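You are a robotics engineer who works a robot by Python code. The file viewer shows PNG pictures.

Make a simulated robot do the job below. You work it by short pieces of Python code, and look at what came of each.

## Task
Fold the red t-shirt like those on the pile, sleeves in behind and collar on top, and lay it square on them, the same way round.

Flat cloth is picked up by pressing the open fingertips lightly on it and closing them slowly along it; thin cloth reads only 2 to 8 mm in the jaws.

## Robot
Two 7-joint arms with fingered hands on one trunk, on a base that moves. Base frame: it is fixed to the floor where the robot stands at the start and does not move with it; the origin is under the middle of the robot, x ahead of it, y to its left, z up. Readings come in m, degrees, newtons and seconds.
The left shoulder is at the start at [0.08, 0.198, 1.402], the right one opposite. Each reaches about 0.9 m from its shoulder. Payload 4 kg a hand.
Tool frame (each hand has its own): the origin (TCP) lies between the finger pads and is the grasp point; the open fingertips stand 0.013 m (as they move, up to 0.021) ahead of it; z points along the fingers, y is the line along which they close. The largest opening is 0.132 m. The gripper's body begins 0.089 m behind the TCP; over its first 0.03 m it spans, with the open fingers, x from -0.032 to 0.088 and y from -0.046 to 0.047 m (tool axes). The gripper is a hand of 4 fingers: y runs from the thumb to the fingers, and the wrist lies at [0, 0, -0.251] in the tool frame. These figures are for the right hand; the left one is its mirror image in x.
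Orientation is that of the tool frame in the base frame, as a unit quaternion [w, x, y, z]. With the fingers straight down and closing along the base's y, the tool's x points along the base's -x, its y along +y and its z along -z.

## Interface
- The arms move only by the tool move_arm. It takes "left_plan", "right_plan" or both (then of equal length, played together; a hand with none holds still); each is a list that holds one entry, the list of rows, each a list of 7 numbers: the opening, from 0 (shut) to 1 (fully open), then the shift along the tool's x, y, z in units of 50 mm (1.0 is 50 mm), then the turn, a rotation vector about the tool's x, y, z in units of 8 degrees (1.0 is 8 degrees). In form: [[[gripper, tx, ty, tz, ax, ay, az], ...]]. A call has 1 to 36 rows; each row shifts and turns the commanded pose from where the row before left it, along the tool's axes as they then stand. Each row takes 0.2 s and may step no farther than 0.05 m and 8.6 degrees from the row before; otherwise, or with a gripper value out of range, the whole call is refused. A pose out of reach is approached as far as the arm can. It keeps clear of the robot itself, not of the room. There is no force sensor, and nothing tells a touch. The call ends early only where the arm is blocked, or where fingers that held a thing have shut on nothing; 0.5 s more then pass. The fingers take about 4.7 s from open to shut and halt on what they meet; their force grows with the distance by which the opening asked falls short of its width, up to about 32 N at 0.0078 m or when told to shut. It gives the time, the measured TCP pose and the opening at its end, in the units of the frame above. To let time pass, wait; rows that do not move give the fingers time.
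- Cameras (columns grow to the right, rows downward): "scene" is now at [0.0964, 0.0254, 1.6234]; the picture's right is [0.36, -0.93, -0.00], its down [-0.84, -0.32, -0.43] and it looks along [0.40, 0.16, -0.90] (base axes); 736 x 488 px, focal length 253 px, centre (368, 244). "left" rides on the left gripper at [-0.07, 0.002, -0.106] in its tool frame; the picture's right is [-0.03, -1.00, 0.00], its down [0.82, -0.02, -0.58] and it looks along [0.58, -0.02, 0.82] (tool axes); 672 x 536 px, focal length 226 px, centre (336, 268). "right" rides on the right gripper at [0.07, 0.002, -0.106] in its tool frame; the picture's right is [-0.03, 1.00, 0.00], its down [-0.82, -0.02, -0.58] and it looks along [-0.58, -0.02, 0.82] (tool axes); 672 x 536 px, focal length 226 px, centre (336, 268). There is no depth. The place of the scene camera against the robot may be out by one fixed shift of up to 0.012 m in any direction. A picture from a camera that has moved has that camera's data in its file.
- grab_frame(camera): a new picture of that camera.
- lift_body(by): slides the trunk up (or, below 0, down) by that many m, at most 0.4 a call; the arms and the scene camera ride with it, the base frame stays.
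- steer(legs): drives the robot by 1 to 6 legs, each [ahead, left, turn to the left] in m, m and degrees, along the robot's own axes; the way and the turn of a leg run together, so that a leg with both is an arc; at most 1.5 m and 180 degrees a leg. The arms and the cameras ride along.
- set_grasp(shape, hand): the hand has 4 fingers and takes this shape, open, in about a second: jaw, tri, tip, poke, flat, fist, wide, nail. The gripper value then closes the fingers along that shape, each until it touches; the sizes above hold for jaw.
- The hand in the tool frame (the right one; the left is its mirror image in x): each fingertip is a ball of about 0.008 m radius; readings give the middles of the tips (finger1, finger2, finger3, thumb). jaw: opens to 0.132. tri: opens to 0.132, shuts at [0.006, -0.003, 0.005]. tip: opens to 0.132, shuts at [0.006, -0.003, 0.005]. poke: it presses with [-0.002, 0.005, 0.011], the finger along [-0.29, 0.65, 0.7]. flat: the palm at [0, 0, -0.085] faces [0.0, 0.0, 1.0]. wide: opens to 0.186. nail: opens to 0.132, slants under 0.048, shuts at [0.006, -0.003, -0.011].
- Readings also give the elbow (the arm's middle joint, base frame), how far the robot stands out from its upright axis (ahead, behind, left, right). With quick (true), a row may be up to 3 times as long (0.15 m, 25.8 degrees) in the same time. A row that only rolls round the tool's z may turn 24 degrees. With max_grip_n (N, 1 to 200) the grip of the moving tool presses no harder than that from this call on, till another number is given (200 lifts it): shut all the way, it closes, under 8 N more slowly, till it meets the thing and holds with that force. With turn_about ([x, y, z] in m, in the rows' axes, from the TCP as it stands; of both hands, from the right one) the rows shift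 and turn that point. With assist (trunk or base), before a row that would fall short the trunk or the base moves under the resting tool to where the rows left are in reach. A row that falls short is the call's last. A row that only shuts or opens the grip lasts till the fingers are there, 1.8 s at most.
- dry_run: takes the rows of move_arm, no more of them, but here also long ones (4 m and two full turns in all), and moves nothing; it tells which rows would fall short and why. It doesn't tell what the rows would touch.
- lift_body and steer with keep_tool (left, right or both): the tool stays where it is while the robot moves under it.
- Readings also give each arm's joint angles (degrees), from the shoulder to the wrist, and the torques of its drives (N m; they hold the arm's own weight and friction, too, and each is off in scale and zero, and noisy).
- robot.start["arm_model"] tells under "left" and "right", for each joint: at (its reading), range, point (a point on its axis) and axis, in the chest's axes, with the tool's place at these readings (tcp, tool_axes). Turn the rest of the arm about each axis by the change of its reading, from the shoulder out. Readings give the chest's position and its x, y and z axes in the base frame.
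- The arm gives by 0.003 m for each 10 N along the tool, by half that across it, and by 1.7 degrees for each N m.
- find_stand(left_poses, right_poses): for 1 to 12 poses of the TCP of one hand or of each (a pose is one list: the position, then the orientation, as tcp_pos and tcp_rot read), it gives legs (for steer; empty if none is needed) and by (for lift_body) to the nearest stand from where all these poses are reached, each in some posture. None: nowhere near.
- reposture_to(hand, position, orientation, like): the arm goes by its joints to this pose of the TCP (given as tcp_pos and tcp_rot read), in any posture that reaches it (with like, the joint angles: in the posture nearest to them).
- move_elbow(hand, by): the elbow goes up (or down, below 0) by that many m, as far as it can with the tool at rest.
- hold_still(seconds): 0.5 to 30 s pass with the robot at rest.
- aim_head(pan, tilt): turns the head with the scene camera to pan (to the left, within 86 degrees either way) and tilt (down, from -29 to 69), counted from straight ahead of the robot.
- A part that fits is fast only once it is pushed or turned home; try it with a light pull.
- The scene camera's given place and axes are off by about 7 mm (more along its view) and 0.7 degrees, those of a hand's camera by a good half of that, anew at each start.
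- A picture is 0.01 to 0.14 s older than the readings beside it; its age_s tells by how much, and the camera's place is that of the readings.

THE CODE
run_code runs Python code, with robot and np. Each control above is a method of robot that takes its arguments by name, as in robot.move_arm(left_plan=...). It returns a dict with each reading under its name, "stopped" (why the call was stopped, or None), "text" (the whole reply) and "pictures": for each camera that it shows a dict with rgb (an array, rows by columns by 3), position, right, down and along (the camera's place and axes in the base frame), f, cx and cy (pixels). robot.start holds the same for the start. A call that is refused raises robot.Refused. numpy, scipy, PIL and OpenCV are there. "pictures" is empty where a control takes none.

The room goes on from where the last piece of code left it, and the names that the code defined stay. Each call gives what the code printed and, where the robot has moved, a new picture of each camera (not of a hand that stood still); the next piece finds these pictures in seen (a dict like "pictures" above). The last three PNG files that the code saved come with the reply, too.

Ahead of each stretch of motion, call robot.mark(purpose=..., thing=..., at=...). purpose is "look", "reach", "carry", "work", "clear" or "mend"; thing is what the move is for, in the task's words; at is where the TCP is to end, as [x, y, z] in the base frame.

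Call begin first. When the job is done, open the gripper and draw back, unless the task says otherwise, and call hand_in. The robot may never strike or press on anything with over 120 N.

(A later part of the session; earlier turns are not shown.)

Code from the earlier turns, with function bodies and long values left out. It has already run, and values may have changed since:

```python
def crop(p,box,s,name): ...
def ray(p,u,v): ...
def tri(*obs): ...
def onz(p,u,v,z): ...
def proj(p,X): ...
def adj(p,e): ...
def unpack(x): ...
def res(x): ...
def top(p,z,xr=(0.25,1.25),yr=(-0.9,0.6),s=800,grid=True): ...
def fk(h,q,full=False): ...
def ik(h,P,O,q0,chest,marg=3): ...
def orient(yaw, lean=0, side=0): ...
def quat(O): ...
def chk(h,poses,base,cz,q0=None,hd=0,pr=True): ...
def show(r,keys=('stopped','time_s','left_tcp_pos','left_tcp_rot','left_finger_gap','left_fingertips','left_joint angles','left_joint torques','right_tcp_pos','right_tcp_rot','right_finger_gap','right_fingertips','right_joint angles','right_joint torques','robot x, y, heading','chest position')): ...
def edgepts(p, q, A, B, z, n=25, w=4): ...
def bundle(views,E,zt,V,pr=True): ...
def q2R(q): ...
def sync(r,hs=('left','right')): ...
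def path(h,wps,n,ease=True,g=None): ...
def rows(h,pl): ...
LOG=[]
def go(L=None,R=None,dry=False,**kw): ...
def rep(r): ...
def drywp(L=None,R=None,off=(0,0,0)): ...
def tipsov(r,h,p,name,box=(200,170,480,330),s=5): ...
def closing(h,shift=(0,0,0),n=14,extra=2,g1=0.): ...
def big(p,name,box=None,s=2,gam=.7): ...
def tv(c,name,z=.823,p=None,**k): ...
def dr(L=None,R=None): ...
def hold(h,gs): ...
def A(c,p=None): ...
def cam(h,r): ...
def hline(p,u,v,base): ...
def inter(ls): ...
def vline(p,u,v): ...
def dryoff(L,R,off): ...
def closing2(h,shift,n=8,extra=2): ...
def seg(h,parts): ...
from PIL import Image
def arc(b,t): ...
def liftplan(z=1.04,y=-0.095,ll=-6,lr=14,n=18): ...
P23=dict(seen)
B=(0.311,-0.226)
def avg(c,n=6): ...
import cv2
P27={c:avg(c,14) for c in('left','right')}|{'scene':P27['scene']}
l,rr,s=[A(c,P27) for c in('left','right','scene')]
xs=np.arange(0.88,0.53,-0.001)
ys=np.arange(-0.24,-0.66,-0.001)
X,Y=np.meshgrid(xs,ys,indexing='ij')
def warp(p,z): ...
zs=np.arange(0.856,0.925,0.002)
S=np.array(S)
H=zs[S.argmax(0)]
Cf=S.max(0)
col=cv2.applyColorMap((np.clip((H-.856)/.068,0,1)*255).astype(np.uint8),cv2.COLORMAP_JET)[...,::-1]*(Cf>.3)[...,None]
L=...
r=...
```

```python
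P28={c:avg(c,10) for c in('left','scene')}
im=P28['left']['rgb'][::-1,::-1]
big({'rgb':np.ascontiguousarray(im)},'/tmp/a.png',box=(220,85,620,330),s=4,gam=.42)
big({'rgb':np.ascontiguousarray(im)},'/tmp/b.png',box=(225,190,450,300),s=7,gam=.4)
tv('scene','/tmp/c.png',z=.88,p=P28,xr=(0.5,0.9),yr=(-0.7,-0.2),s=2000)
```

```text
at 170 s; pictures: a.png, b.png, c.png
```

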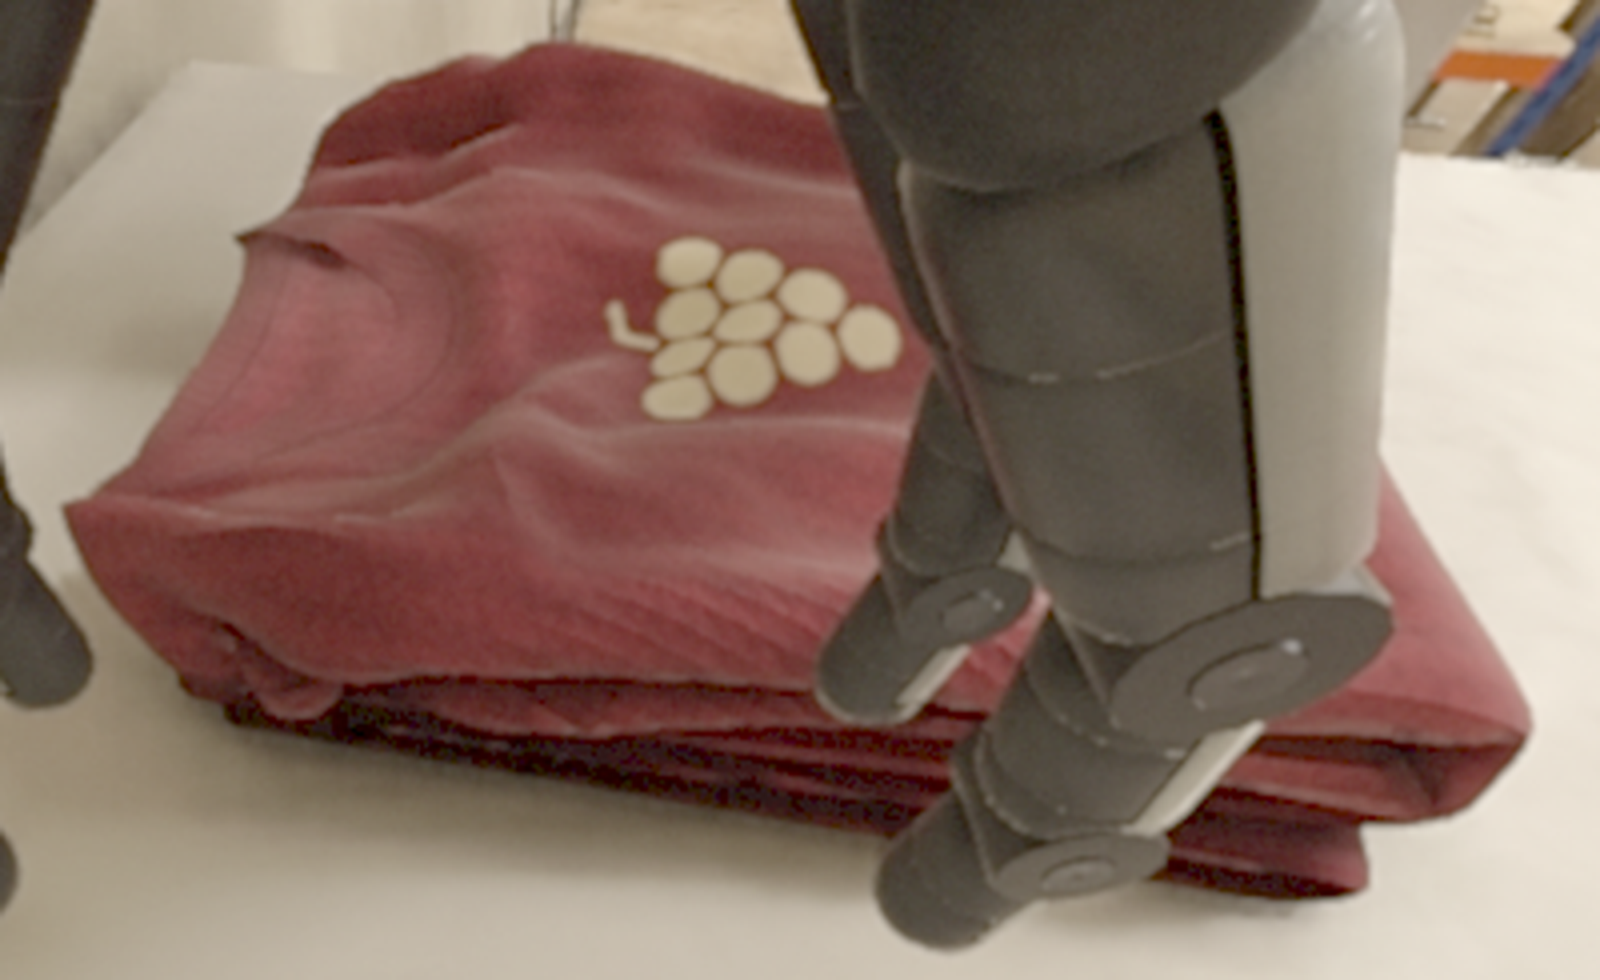

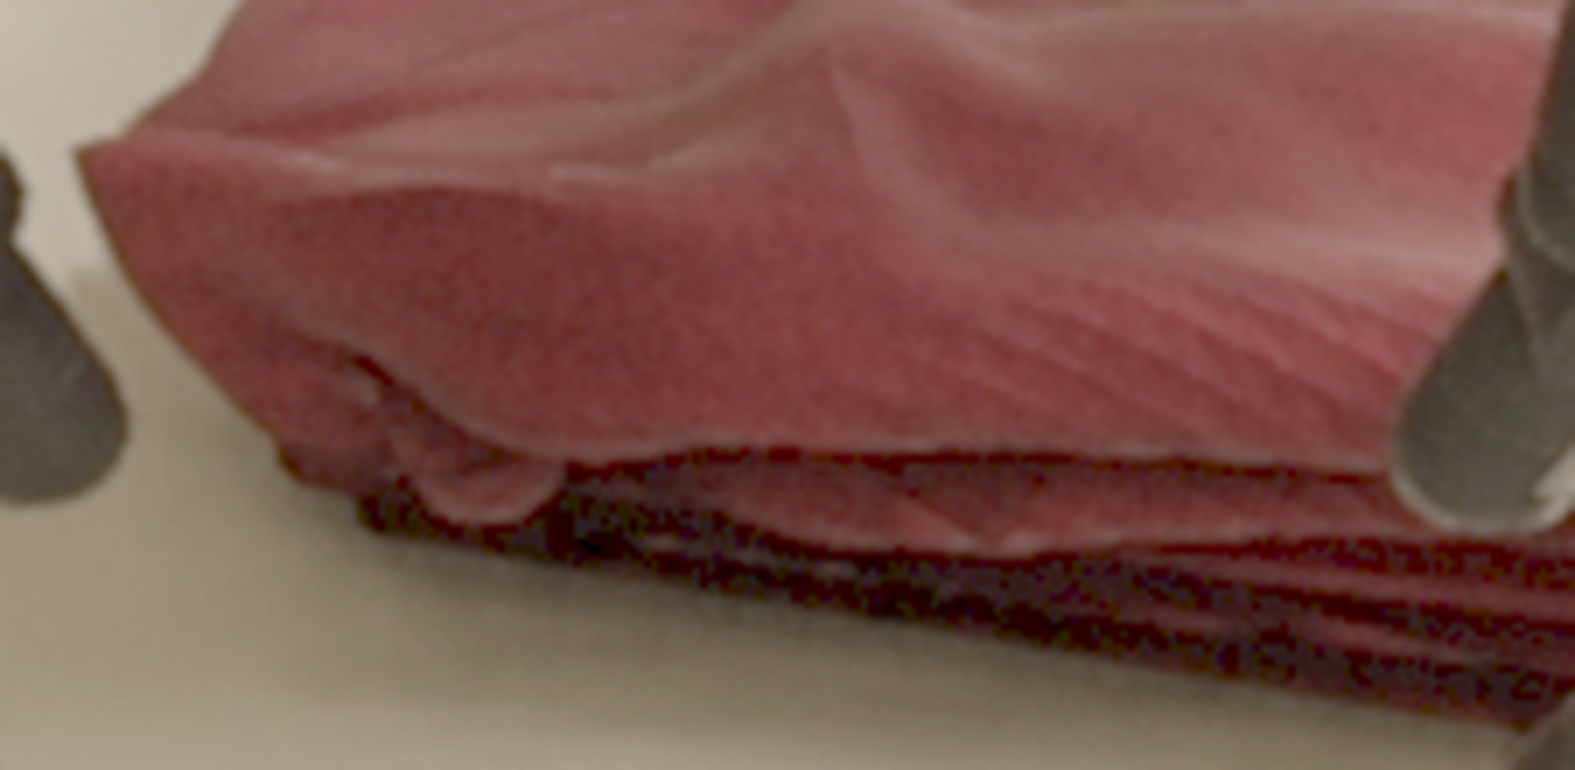

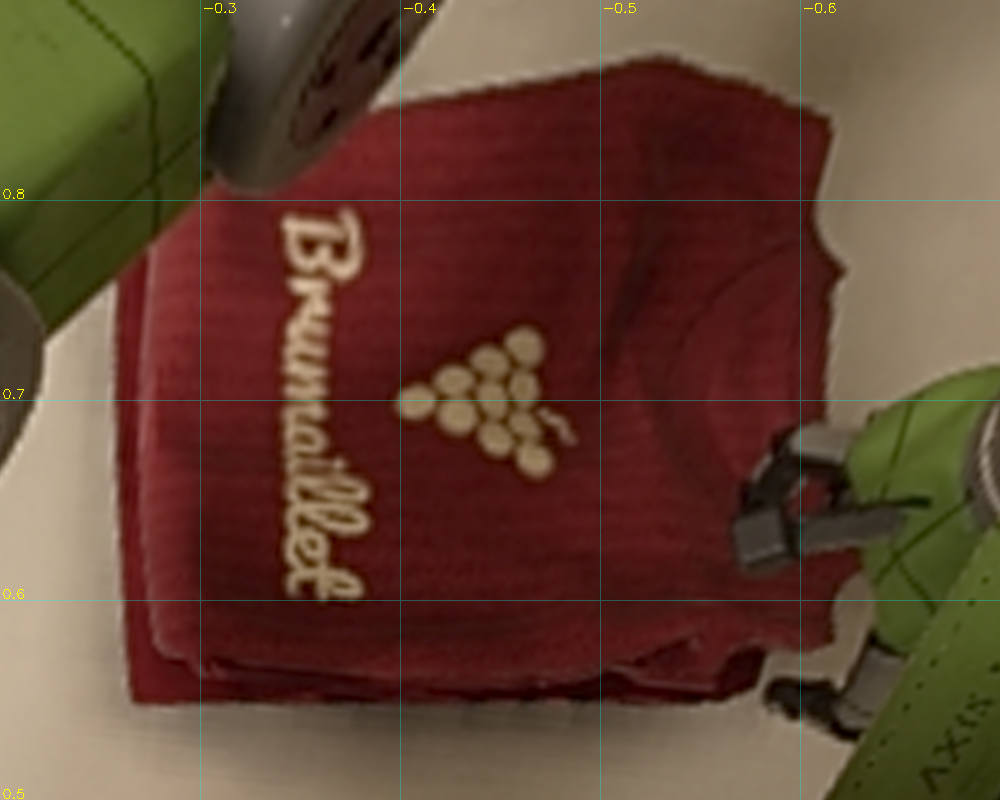

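```python
l2=A('left',P28);l,rr,s=[A(c,P27) for c in('left','right','scene')]
def o_(u,v): return (671-(220+u/4),535-(85+v/4))
def onx(p,u,v,x):
    o,d=ray(p,u,v);return np.round(o+d*(x-o[0])/d[0],4)
print('far corner',tri((l2,*o_(68,508)),(l,312,165),(rr,561,284)))
print('near neck',tri((l2,*o_(238,237)),(rr,370,267)))
print('near corner',tri((l2,*o_(322,135)),(rr,336,254)))
for uv in[(360,103),(470,58),(560,44),(660,58),(800,100)]:
    print(uv,onx(l2,*o_(*uv),.585),onx(l2,*o_(*uv),.60))
print('loop',tri((l2,*o_(300,712)),(l,334,228)))
print('fold far corner',onx(l2,*o_(1528,730),.842),onx(l2,*o_(1440,815),.842),'pile corner',onx(l2,*o_(1365,885),.83))
for uv in[(340,675),(560,675),(800,690)]: print('far edge',onx(l2,*o_(*uv),.856))
print('crest',tri((l2,*o_(495,455)),(l,452,218)))
```

```text
far corner (array([ 0.8303, -0.6004,  0.8983]), [0.0002, 0.0025, 0.0024])
near neck (array([ 0.626 , -0.6386,  0.8583]), [0.001, 0.001])
near corner (array([ 0.5788, -0.6136,  0.878 ]), [0.0001, 0.0001])
(360, 103) [ 0.585  -0.5943  0.893 ] [ 0.6    -0.5899  0.8987]
(470, 58) [ 0.585  -0.5507  0.9105] [ 0.6    -0.548   0.9155]
(560, 44) [ 0.585  -0.5178  0.9167] [ 0.6    -0.5163  0.9215]
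(660, 58) [ 0.585  -0.4817  0.9146] [ 0.6    -0.4816  0.9195]
(800, 100) [ 0.585  -0.4299  0.9049] [ 0.6    -0.4318  0.9102]
loop (array([ 0.861 , -0.5406,  0.8735]), [0.0019, 0.0019])
fold far corner [ 0.842  -0.3042  0.9039] [ 0.842  -0.2958  0.8751] pile corner [ 0.83   -0.2698  0.8266]
far edge [ 0.856  -0.5293  0.8845]
far edge [ 0.856  -0.4814  0.8958]
far edge [ 0.856  -0.4352  0.902 ]
crest (array([ 0.7755, -0.5008,  0.8924]), [0.0091, 0.0091])
at 170 s; pictures: none, as the robot has not moved
```

```python
robot.mark(purpose='work',thing='pat the shoulder edges of the folded red t-shirt flat',at=[0.585,-0.515,0.888])
L=path('left',[((0.865,-0.505,0.95),orient(5,0,0)),((0.825,-0.52,0.945),orient(0,0,0))],13,g=0.5)
R=path('right',[((0.575,-0.535,0.97),orient(-40,0,-1)),((0.588,-0.515,0.948),orient(-5,0,0))],13,g=0.5)
o=chk('right',[(p_,o) for p_,o,g in R[2::5]],B,1.351,r['right_joint angles'],hd=-25.6)
if dr(L,R): r=go(L,R)
```

```text
right [ 0.57 -0.55  0.97] err 0.0 [ -5 -50  88  77 116 151  73] elbow [ 0.3  -0.44  1.13]
right [ 0.58 -0.53  0.97] err 0.0 [ -8 -54  92  73 123 143  45] elbow [ 0.29 -0.44  1.14]
right [ 0.59 -0.52  0.95] err 0.0 [-11 -53  91  69 128 138  28] elbow [ 0.3  -0.44  1.14]
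every row is in reach
t 172.7 stopped None chest [0.3122, -0.2256, 1.3481]
left [ 0.8249 -0.5179  0.9457] dev mm [-0.1  2.1  0.7] deg [ 0.  -0.1  0.1] gap 0.0666 tip bottom z [0.9325 0.9325 0.9326 0.9322]
   tips [[-0.018, 0.0406, 0.0052], [0.0181, 0.0411, 0.0052], [0.0183, -0.0412, 0.0051], [-0.0185, -0.042, 0.0055]]
   q [-25.1, 30.1, 40.5, 29.3, 136.7, 124.0, -82.3] tau [0.18, 22.57, 12.94, 7.25, -0.09, 0.04, -0.04]
right [ 0.5872 -0.5134  0.9482] dev mm [-0.8  1.6  0.2] deg [-0.3  0.1 -0.2] gap 0.0652 tip bottom z [0.9346 0.9346 0.9356 0.9358]
   tips [[0.0175, 0.0411, 0.0054], [-0.0176, 0.0408, 0.0053], [-0.0182, -0.04, 0.0048], [0.0181, -0.0402, 0.0047]]
   q [-11.4, -49.7, 86.3, 74.2, 122.9, 143.6, 24.0] tau [-0.78, 2.42, 13.16, 7.87, -0.06, 0.14, 0.09]
at 173 s; pictures: scene, right, left
```

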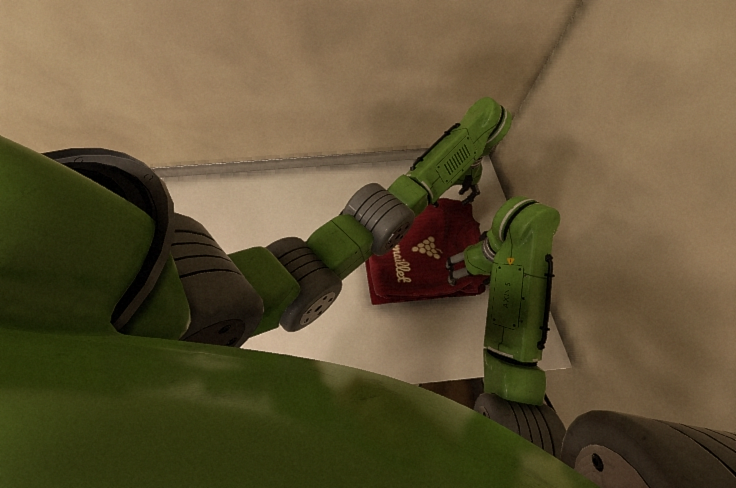

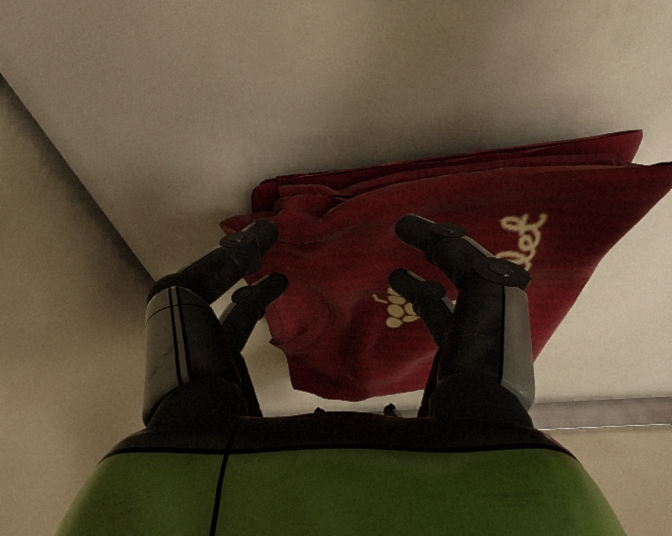

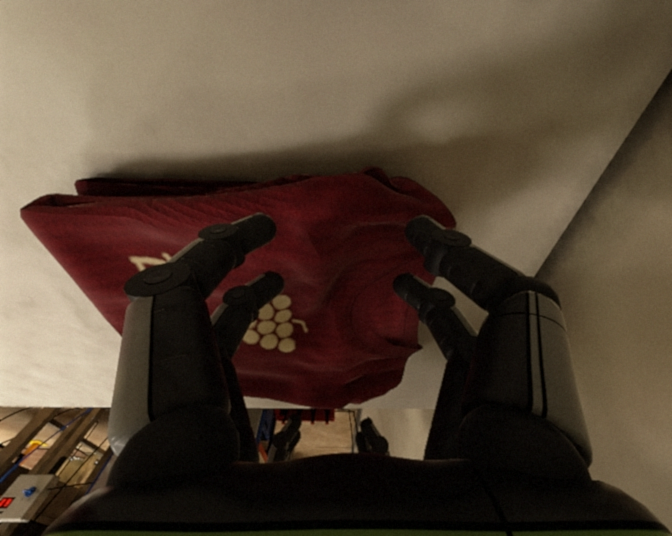

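```python
P29={c:avg(c,8) for c in('left','right')}
big({'rgb':np.ascontiguousarray(P29['right']['rgb'][::-1,::-1])},'/tmp/a.png',box=(0,120,470,420),s=3,gam=.42)
big({'rgb':np.ascontiguousarray(P29['right']['rgb'][::-1,::-1])},'/tmp/b.png',box=(230,260,460,380),s=6,gam=.4)
big({'rgb':np.ascontiguousarray(P29['left']['rgb'][::-1,::-1])},'/tmp/c.png',box=(200,110,672,380),s=3,gam=.42)
l3,r3=A('left',P29),A('right',P29)
print('near edge',onx(l3,338,408,.575),onx(l3,338,408,.59),onx(r3,380,183,.565),onx(r3,340,203,.575))
print('far fold corner',tri((l3,21,211),(l2,69,268)))
```

```text
near edge [ 0.575  -0.5241  0.9148] [ 0.59   -0.5236  0.9212] [ 0.565  -0.4768  0.8756] [ 0.575  -0.5102  0.8825]
far fold corner (array([ 0.8297, -0.2884,  0.8913]), [0.0003, 0.0003])
at 173 s; pictures: a.png, b.png, c.png
```

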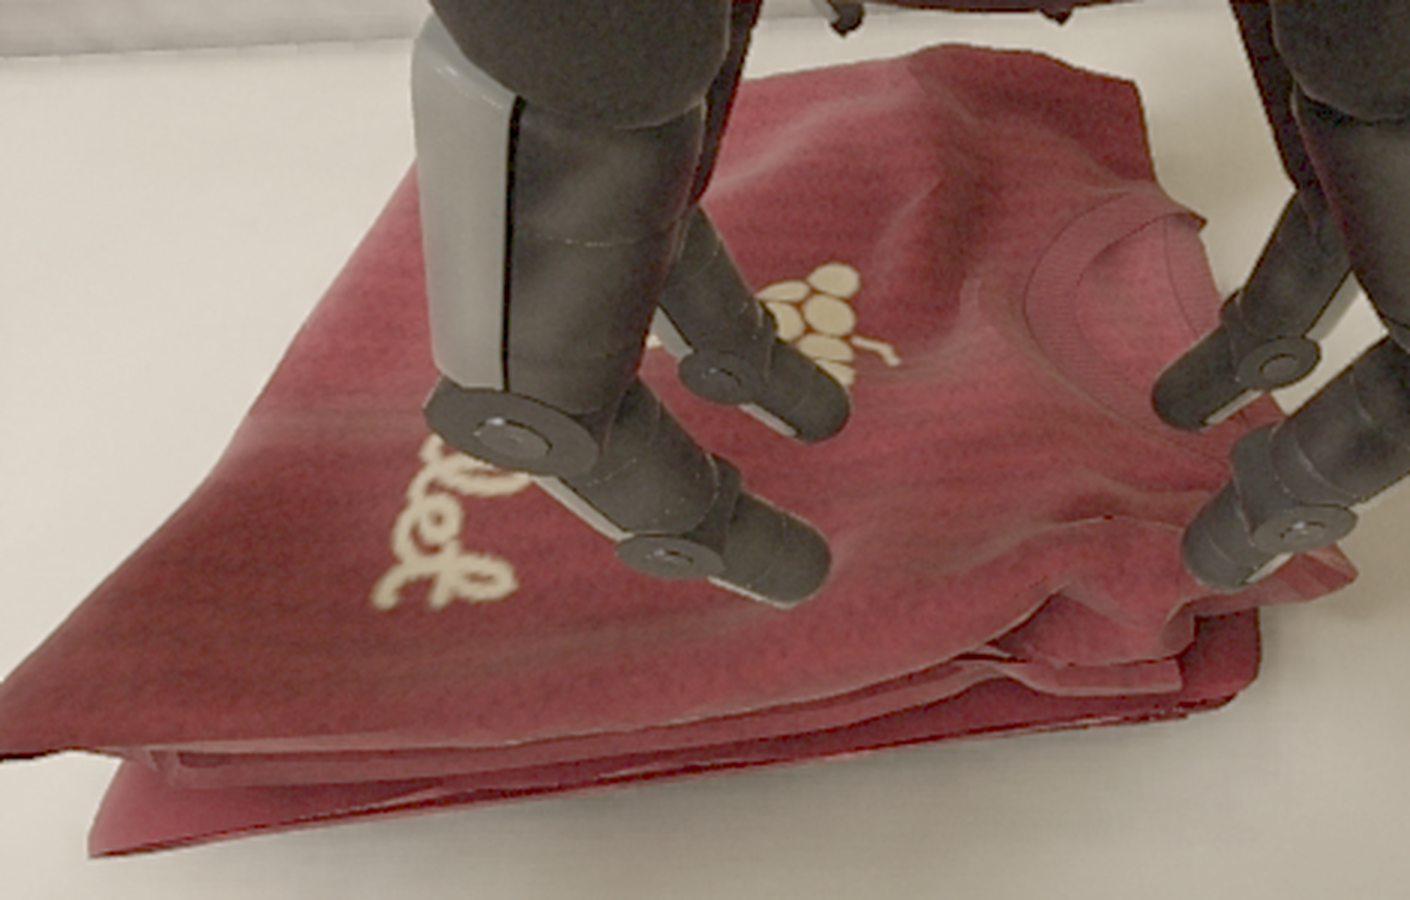

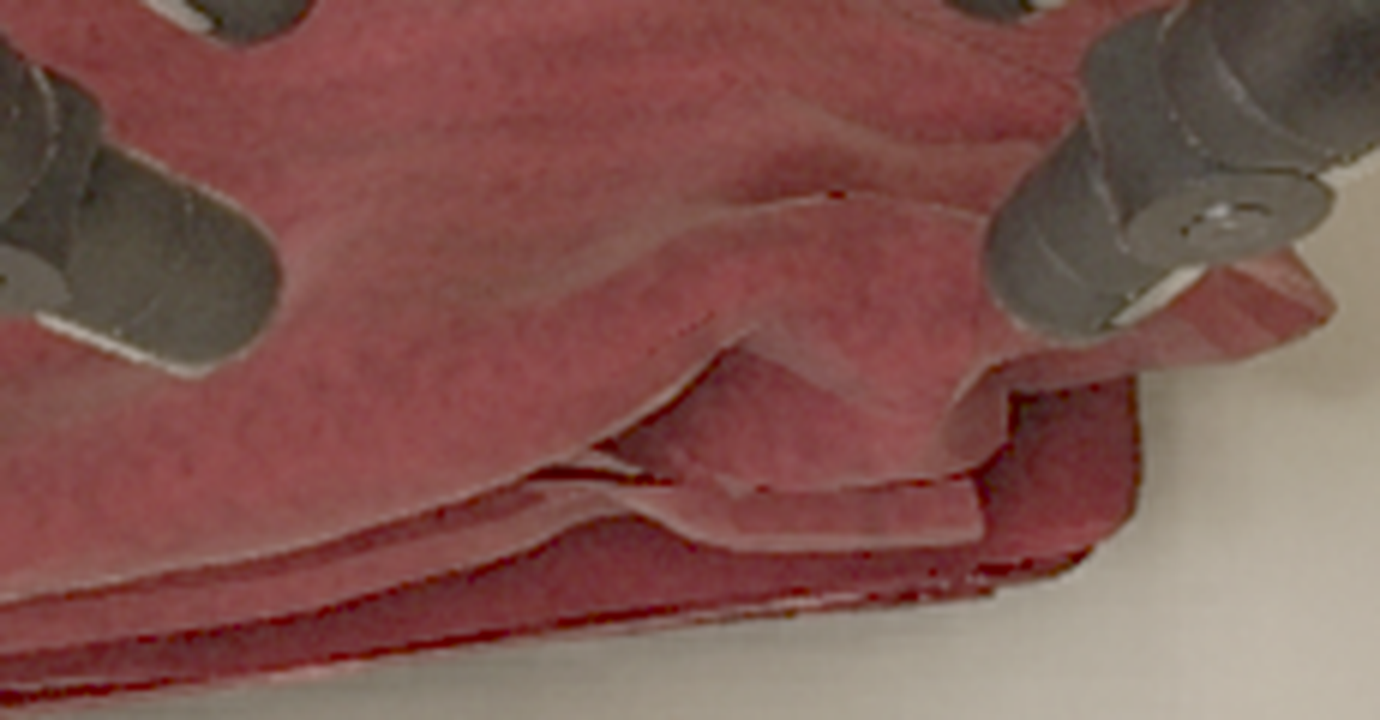

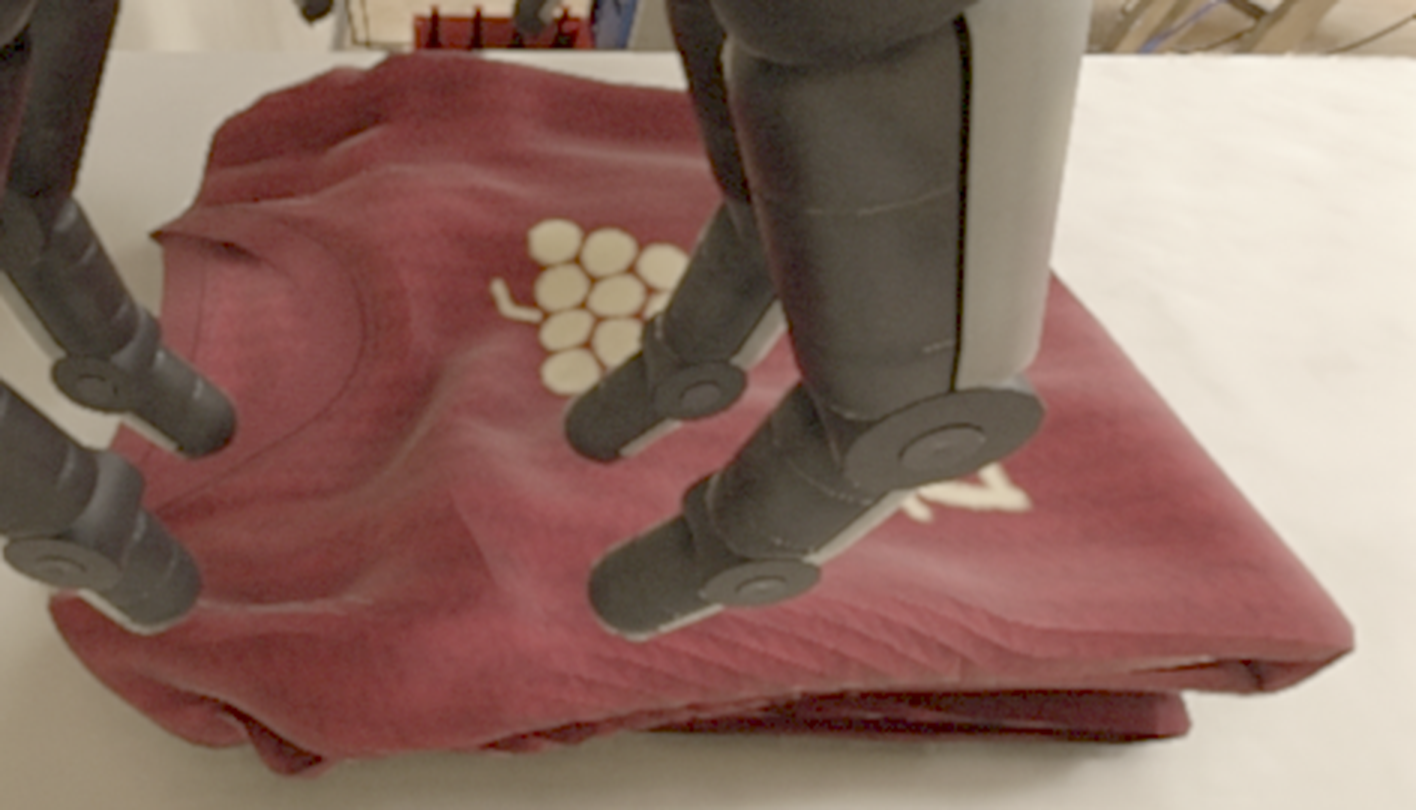

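```python
r23=A('right',P23);l23=A('left',P23);s28=A('scene',P28);s23=A('scene',P23)
print('pile near +y corner',tri((r3,642,130),(r23,542,71)),tri((r3,642,130),(r23,542,71),(s28,372.5,304.5)))
print('pile far +y corner',tri((l3,76,181),(l2,110,230)))
print('fold near corner',tri((r23,547,100),(s28,376,294)))
print('fold far corner',tri((l3,21,211),(l2,69,268)),tri((l3,21,211),(l2,69,268),(l23,508,230)), 'low',tri((l3,48,195),(l2,88,247)))
print('pile near shoulder',tri((r3,252,190),(rr,323,213)))
print('hem near corner',tri((r3,277,186),(r23,247,100)))
print('far neck',tri((r3,270,341),(l,339,67)),'near neck',tri((l3,420,347),(rr,370,267)))
# fold edge silhouettes
for z in(.87,.88,.89):
    print(z,'right',[onz(r3,u,v,z)[:2].tolist() for u,v in[(640,218),(600,259),(570,310),(540,355)]],'scene',onz(s28,367,262,z),'left',[onz(l3,u,v,z)[:2].tolist() for u,v in[(50,250),(90,300),(120,335)]])
big(P28['scene'],'/tmp/a.png',box=(350,190,500,315),s=8,gam=.5)
```

```text
pile near +y corner (array([ 0.5542, -0.2699,  0.8552]), [0.0004, 0.0004]) (array([ 0.5542, -0.2687,  0.8538]), [0.0007, 0.0002, 0.0006])
pile far +y corner (array([ 0.8367, -0.2819,  0.8377]), [0.001, 0.001])
fold near corner (array([ 0.571 , -0.2794,  0.8937]), [0.0014, 0.0014])
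fold far corner (array([ 0.8297, -0.2884,  0.8913]), [0.0003, 0.0003]) (array([ 0.8288, -0.2841,  0.8905]), [0.002, 0.0022, 0.004]) low (array([ 0.8326, -0.2818,  0.8644]), [0.0006, 0.0006])
pile near shoulder (array([ 0.5598, -0.5798,  0.8635]), [0.0053, 0.0053])
hem near corner (array([ 0.5621, -0.5652,  0.8573]), [0.0005, 0.0005])
far neck (array([ 0.7786, -0.635 ,  0.8534]), [0.001, 0.001]) near neck (array([ 0.626 , -0.6384,  0.8587]), [0.001, 0.001])
0.87 right [[0.6248, -0.2445], [0.6676, -0.256], [0.7411, -0.2518], [0.8321, -0.2515]] scene [ 0.6754 -0.2643  0.87  ] left [[0.7839, -0.2557], [0.7215, -0.2543], [0.6631, -0.2553]]
0.88 right [[0.619, -0.258], [0.6595, -0.2689], [0.7293, -0.265], [0.8155, -0.2647]] scene [ 0.6716 -0.264   0.88  ] left [[0.7901, -0.2701], [0.7311, -0.2688], [0.676, -0.2698]]
0.89 right [[0.6132, -0.2715], [0.6515, -0.2819], [0.7174, -0.2781], [0.799, -0.2779]] scene [ 0.6677 -0.2637  0.89  ] left [[0.7962, -0.2845], [0.7407, -0.2832], [0.6888, -0.2842]]
at 173 s; pictures: a.png
```

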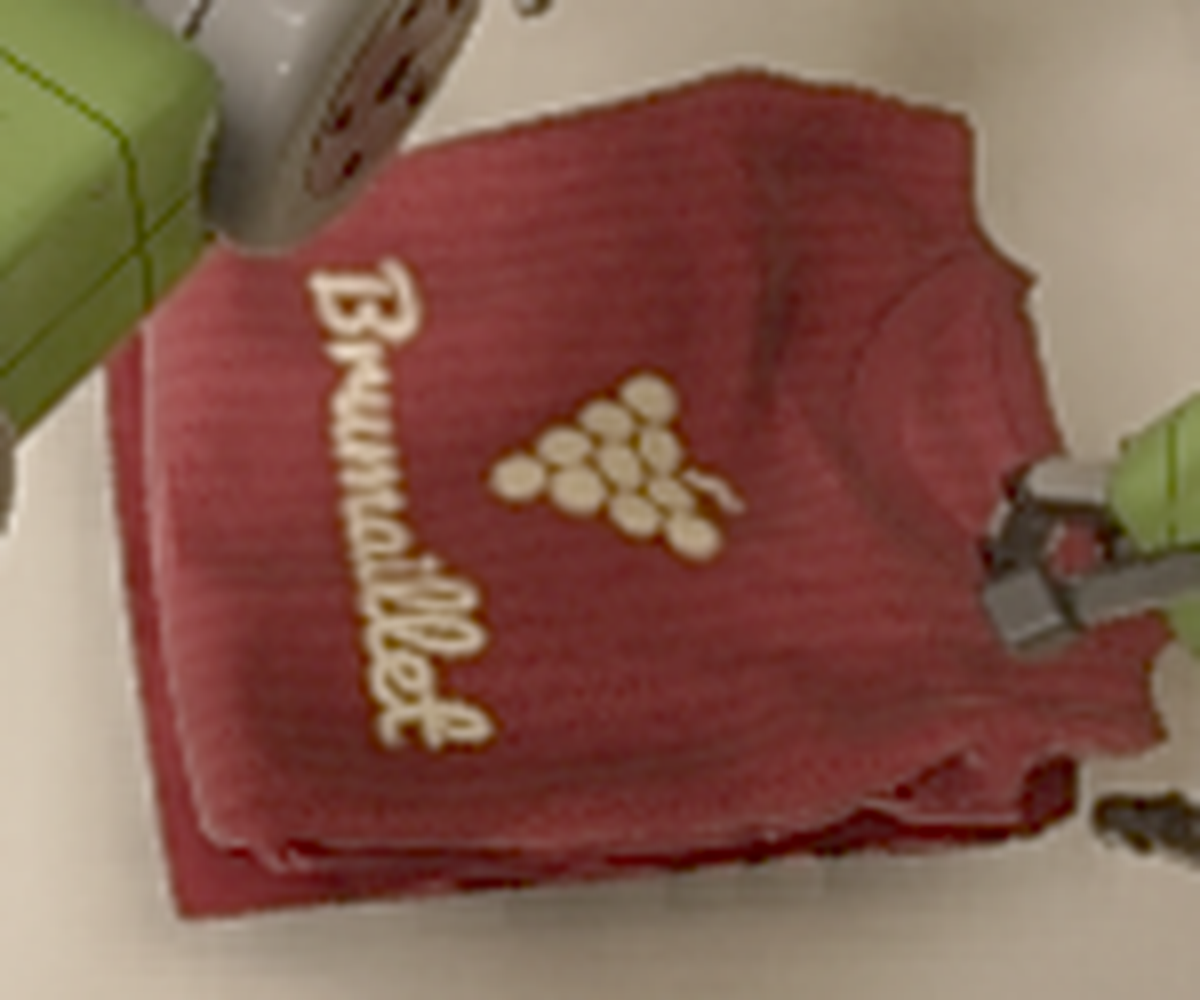

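```python
L=seg('left',[([((0.826,-0.52,0.915),orient(0)),((0.820,-0.52,0.895),orient(0)),((0.816,-0.52,0.889),orient(0))],7,None,True),([((0.816,-0.52,0.889),orient(0))],2,None,False),([((0.816,-0.52,0.915),orient(0)),((0.825,-0.51,0.955),orient(0))],6,None,True)])
R=seg('right',[([((0.611,-0.515,0.925),orient(-3)),((0.604,-0.515,0.896),orient(-2)),((0.596,-0.515,0.888),orient(-2))],7,None,True),([((0.596,-0.515,0.888),orient(-2))],2,None,False),([((0.596,-0.515,0.915),orient(-2)),((0.585,-0.51,0.955),orient(-2))],6,None,True)])
if dr(L,R): r=go(L,R)
```

```text
every row is in reach
t 176.1 stopped None chest [0.3118, -0.2252, 1.3481]
left [ 0.8245 -0.5077  0.957 ] dev mm [-0.5  2.3  2. ] deg [-0.2 -0.2  0.1] gap 0.0666 tip bottom z [0.9437 0.9436 0.944  0.9442]
   tips [[-0.018, 0.0406, 0.0052], [0.0181, 0.0411, 0.0052], [0.0183, -0.0412, 0.0051], [-0.0177, -0.0417, 0.005]]
   q [-24.4, 27.1, 44.5, 30.6, 134.5, 127.5, -85.2] tau [0.22, 22.74, 12.25, 6.45, -0.09, 0.04, 0.01]
right [ 0.5839 -0.5087  0.9557] dev mm [-1.1  1.3  0.7] deg [-0.1  0.  -0.2] gap 0.0652 tip bottom z [0.9422 0.9423 0.9427 0.9428]
   tips [[0.0175, 0.0411, 0.0054], [-0.0176, 0.0408, 0.0053], [-0.018, -0.0411, 0.0051], [0.0174, -0.0409, 0.005]]
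   q [-12.0, -50.9, 87.3, 75.4, 121.6, 145.6, 20.1] tau [-0.21, 3.55, 13.67, 7.08, -0.18, 0.31, 0.0]
at 176 s; pictures: scene, right, left
```

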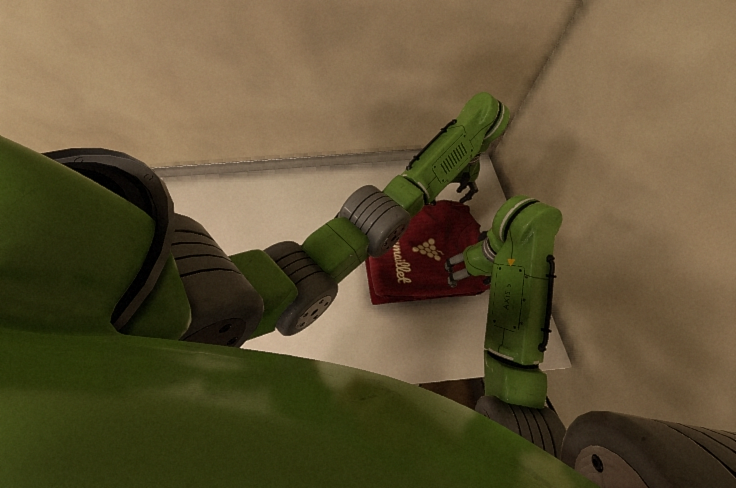

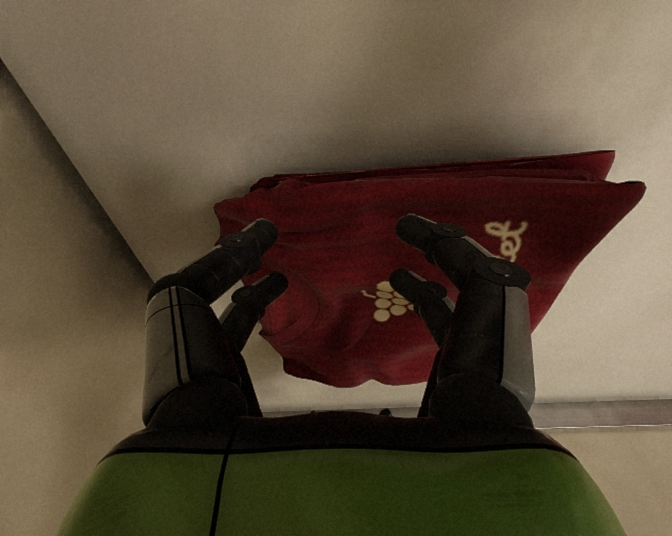

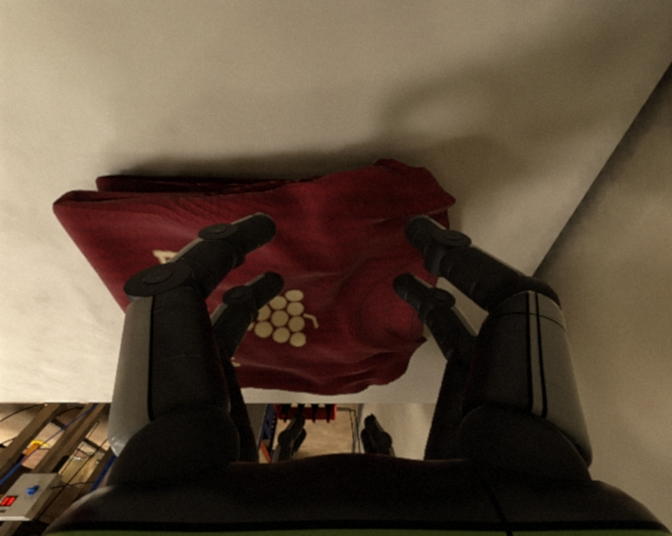

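```python
P30={c:avg(c,8) for c in('left','right','scene')}
big({'rgb':np.ascontiguousarray(P30['right']['rgb'][::-1,::-1])},'/tmp/a.png',box=(0,120,480,420),s=3,gam=.42)
big({'rgb':np.ascontiguousarray(P30['left']['rgb'][::-1,::-1])},'/tmp/b.png',box=(190,110,650,400),s=3,gam=.42)
tv('scene','/tmp/c.png',z=.88,p=P30,xr=(0.5,0.9),yr=(-0.7,-0.2),s=2000)
l4_,r4=A('left',P30),A('right',P30)
print('near crest',onx(l4_,340,394,.57),onx(l4_,340,394,.585))
print('far crest',[onx(r4,u,v,.84) for u,v in[(345,388),(400,386),(285,372)]])
print('far corner',tri((l4_,456,202),(r4,285,372)))
print('far bulge',[(z,onz(l4_,388,159,z),onz(l4_,340,171,z)) for z in(.86,.87,.88)])
```

```text
near crest [ 0.57   -0.517   0.9061] [ 0.585  -0.5164  0.9132]
far crest [array([ 0.84  , -0.5145,  0.9031]), array([ 0.84  , -0.4354,  0.903 ]), array([ 0.84  , -0.6078,  0.8752])]
far corner (array([ 0.833 , -0.6057,  0.8793]), [0.0001, 0.0001])
far bulge [(0.86, array([ 0.8612, -0.5492,  0.86  ]), array([ 0.8514, -0.5103,  0.86  ])), (0.87, array([ 0.8628, -0.547 ,  0.87  ]), array([ 0.8535, -0.51  ,  0.87  ])), (0.88, array([ 0.8644, -0.5448,  0.88  ]), array([ 0.8556, -0.5097,  0.88  ]))]
at 176 s; pictures: a.png, b.png, c.png
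```

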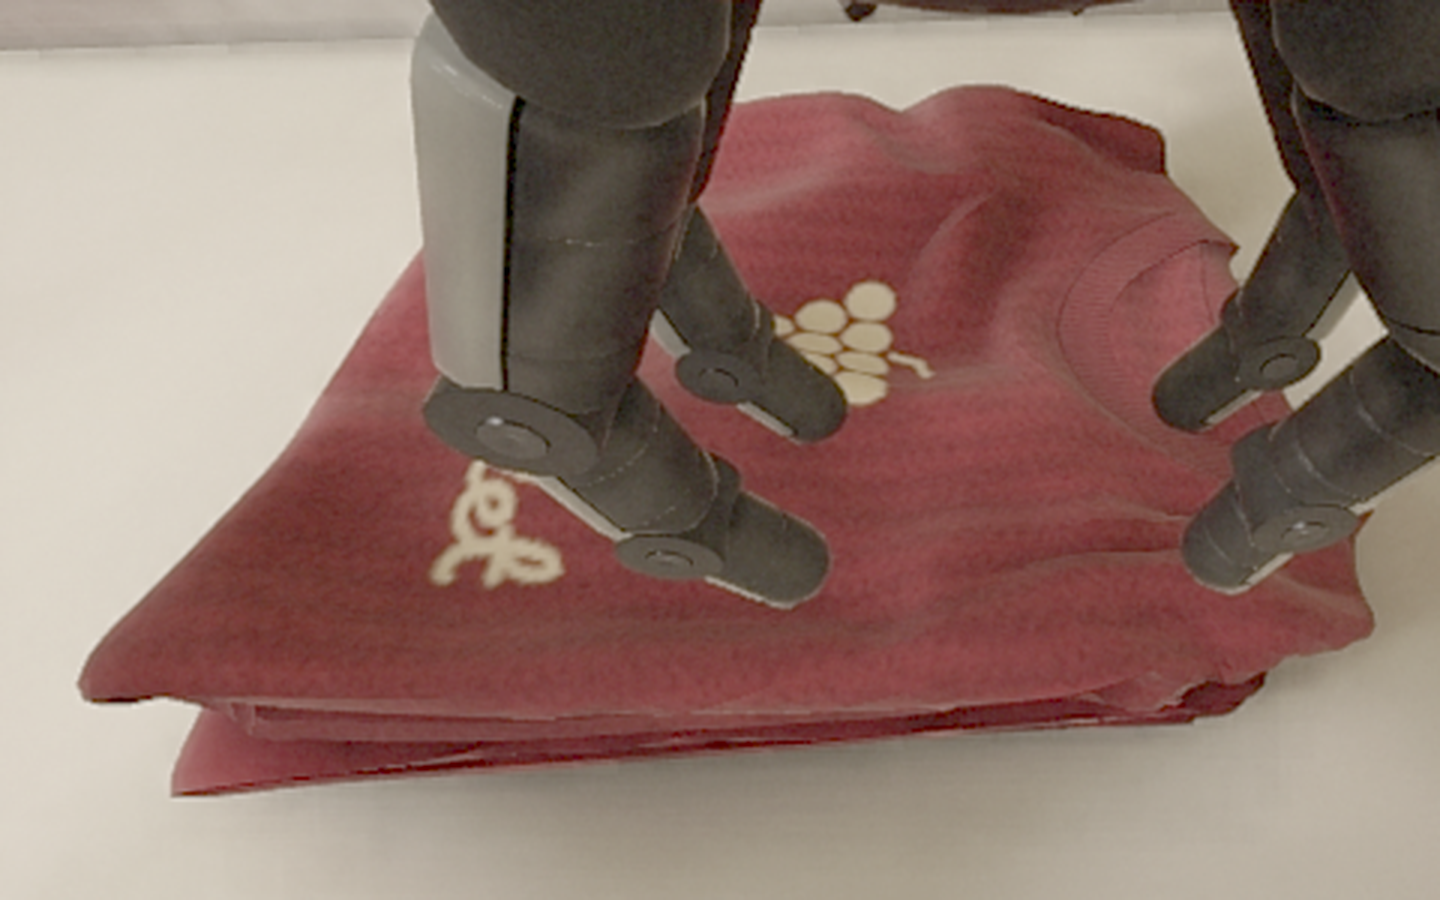

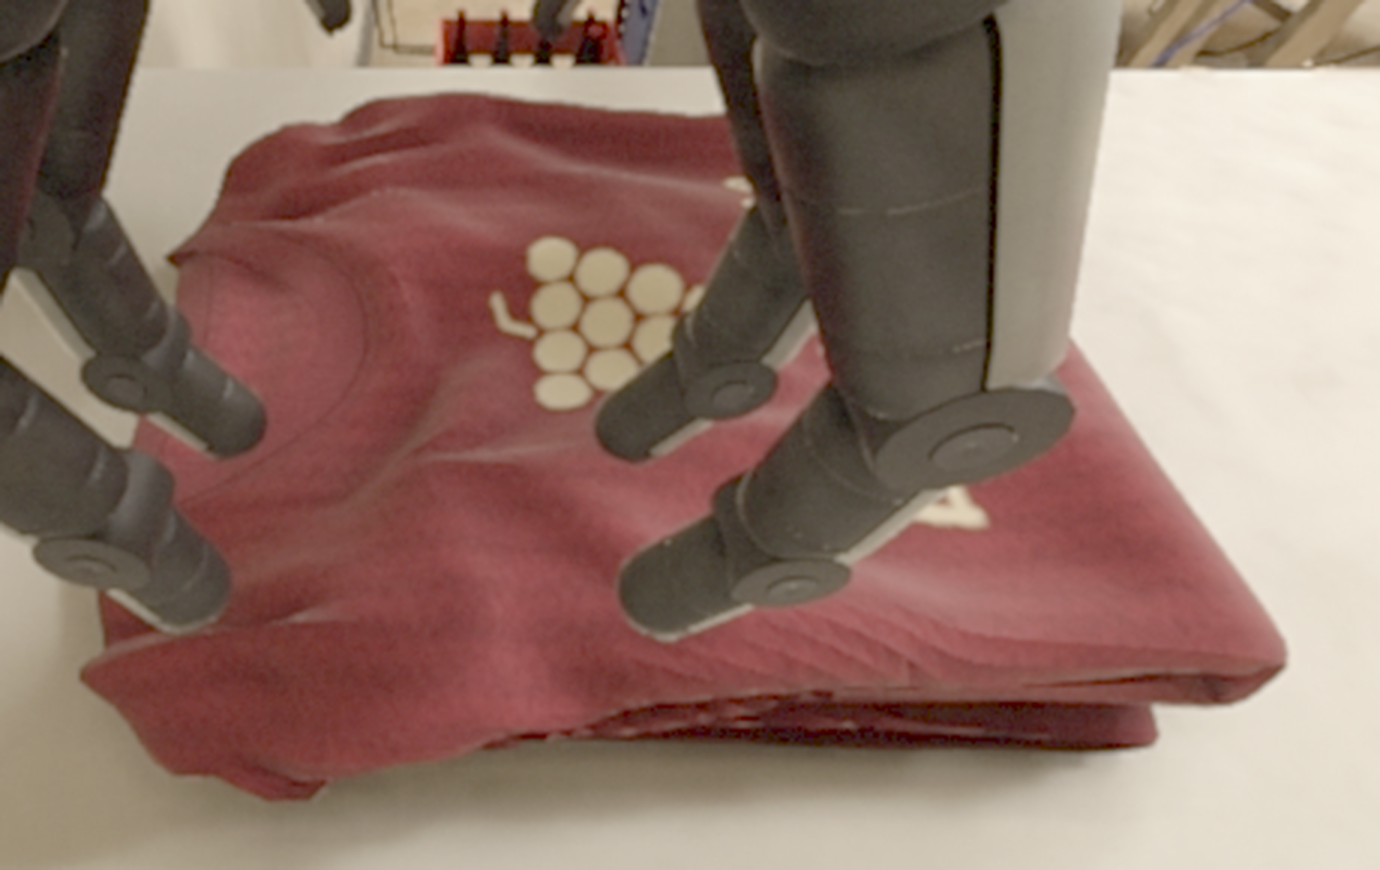

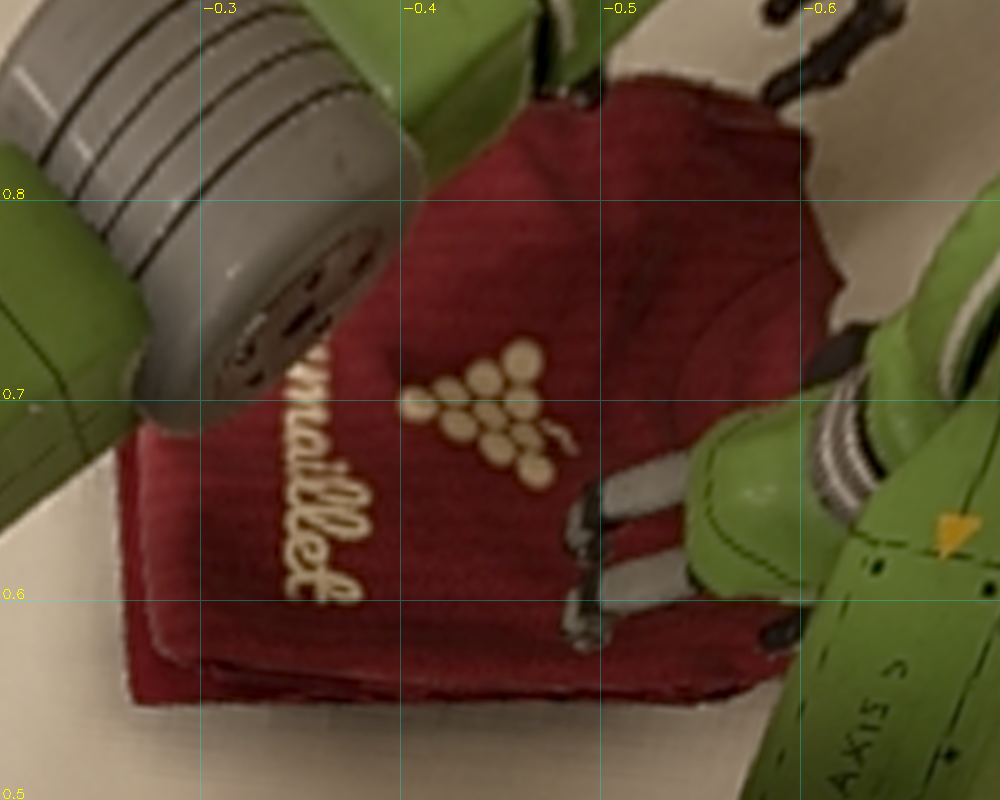

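```python
robot.mark(purpose='clear',thing='folded red t-shirt on the pile',at=[0.53,-0.09,1.0])
L=path('left',[((0.815,-0.44,0.995),orient(0)),((0.76,-0.20,1.0),orient(0))],13,g=1.0)
R=path('right',[((0.585,-0.50,0.98),orient(-2,3)),((0.585,-0.47,0.995),orient(-2,5))],13,g=1.0)
o=chk('left',[(p_,o) for p_,o,g in L[2::5]],B,1.349,r['left_joint angles'],hd=-25.6)
o=chk('right',[(p_,o) for p_,o,g in R[2::5]],B,1.349,r['right_joint angles'],hd=-25.6)
if dr(L,R):
    r=go(L,R)
    if r['stopped'] is None:
        P31={c:avg(c,6) for c in('left','right','scene')}
        r=robot.steer(legs=[[-0.25,0,0]]);LOG.append(r);sync(r);rep(r);print(r['robot x, y, heading'])
        tv('scene','/tmp/a.png',z=.875,p=P31,xr=(0.5,0.9),yr=(-0.7,-0.2),s=2000)
        P32={'scene':avg('scene',6)}
        big(P32['scene'],'/tmp/b.png',box=(330,100,530,260),s=6,gam=.55)
```

```text
left [ 0.82 -0.46  0.99] err 0.0 [-22  16  60  31 128 137 -94] elbow [ 0.61 -0.24  1.18]
left [ 0.79 -0.31  1.  ] err 0.0 [ -10  -24   92   44  120  148 -114] elbow [ 0.55 -0.14  1.17]
left [ 0.76 -0.2   1.  ] err 0.9 [   4  -45   92   71  109  161 -140] elbow [ 0.49 -0.09  1.14]
right [ 0.58 -0.51  0.97] err 0.0 [-12 -52  88  76 122 146  20] elbow [ 0.29 -0.44  1.13]
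right [ 0.58 -0.49  0.99] err 0.0 [-14 -55  90  82 121 148  21] elbow [ 0.28 -0.44  1.14]
right [ 0.58 -0.47  1.  ] err 0.0 [-19 -57  89  85 120 148  25] elbow [ 0.28 -0.44  1.13]
every row is in reach
t 179.7 stopped None chest [0.311, -0.2237, 1.3451]
left [ 0.7598 -0.1973  1.0008] dev mm [-0.2  2.7  0.8] deg [-0.1 -0.1  0.1] gap 0.1321 tip bottom z [0.9871 0.9868 0.9872 0.9876]
   tips [[-0.0181, 0.0739, 0.0056], [0.0173, 0.0737, 0.0058], [0.0179, -0.074, 0.0057], [-0.0181, -0.0741, 0.0054]]
   q [4.0, -48.1, 96.2, 68.6, 111.1, 158.2, -137.1] tau [0.1, 6.54, 11.53, 6.15, -0.05, 0.0, 0.01]
right [ 0.5838 -0.4681  0.9955] dev mm [-1.2  1.9  0.5] deg [-0.3  0.2  0. ] gap 0.1321 tip bottom z [0.9796 0.9827 0.9833 0.9813]
   tips [[0.0175, 0.0732, 0.0063], [-0.0174, 0.0751, 0.0061], [-0.0178, -0.0747, 0.0059], [0.0184, -0.0748, 0.0049]]
   q [-19.2, -56.1, 89.4, 85.6, 117.7, 151.0, 22.9] tau [-0.02, 1.92, 12.92, 7.58, -0.02, 0.02, 0.09]
t 181.8 stopped None chest [0.0909, -0.1173, 1.3451]
left [ 0.5386 -0.0898  0.9993] dev mm [0. 0. 0.] deg [0. 0. 0.] gap 0.1321 tip bottom z [0.9857 0.9855 0.9856 0.9859]
   tips [[-0.0181, 0.0739, 0.0056], [0.0173, 0.0737, 0.0058], [0.0179, -0.074, 0.0057], [-0.0181, -0.0741, 0.0054]]
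   q [4.0, -48.1, 96.2, 68.6, 111.1, 158.2, -137.0] tau [0.35, 5.8, 11.64, 6.14, -0.13, 0.1, -0.04]
right [ 0.3636 -0.3613  0.9946] dev mm [0. 0. 0.] deg [0. 0. 0.] gap 0.1321 tip bottom z [0.979  0.9821 0.9821 0.9801]
   tips [[0.0175, 0.0732, 0.0063], [-0.0174, 0.0751, 0.0061], [-0.0178, -0.0747, 0.0059], [0.0184, -0.0748, 0.0049]]
   q [-19.0, -56.0, 89.4, 85.6, 117.9, 151.0, 22.8] tau [-0.86, 1.78, 12.59, 7.08, -0.14, 0.27, 0.03]
[0.0868, -0.1139, -25.6]
at 182 s; pictures: scene, right, left, a.png, b.png
```

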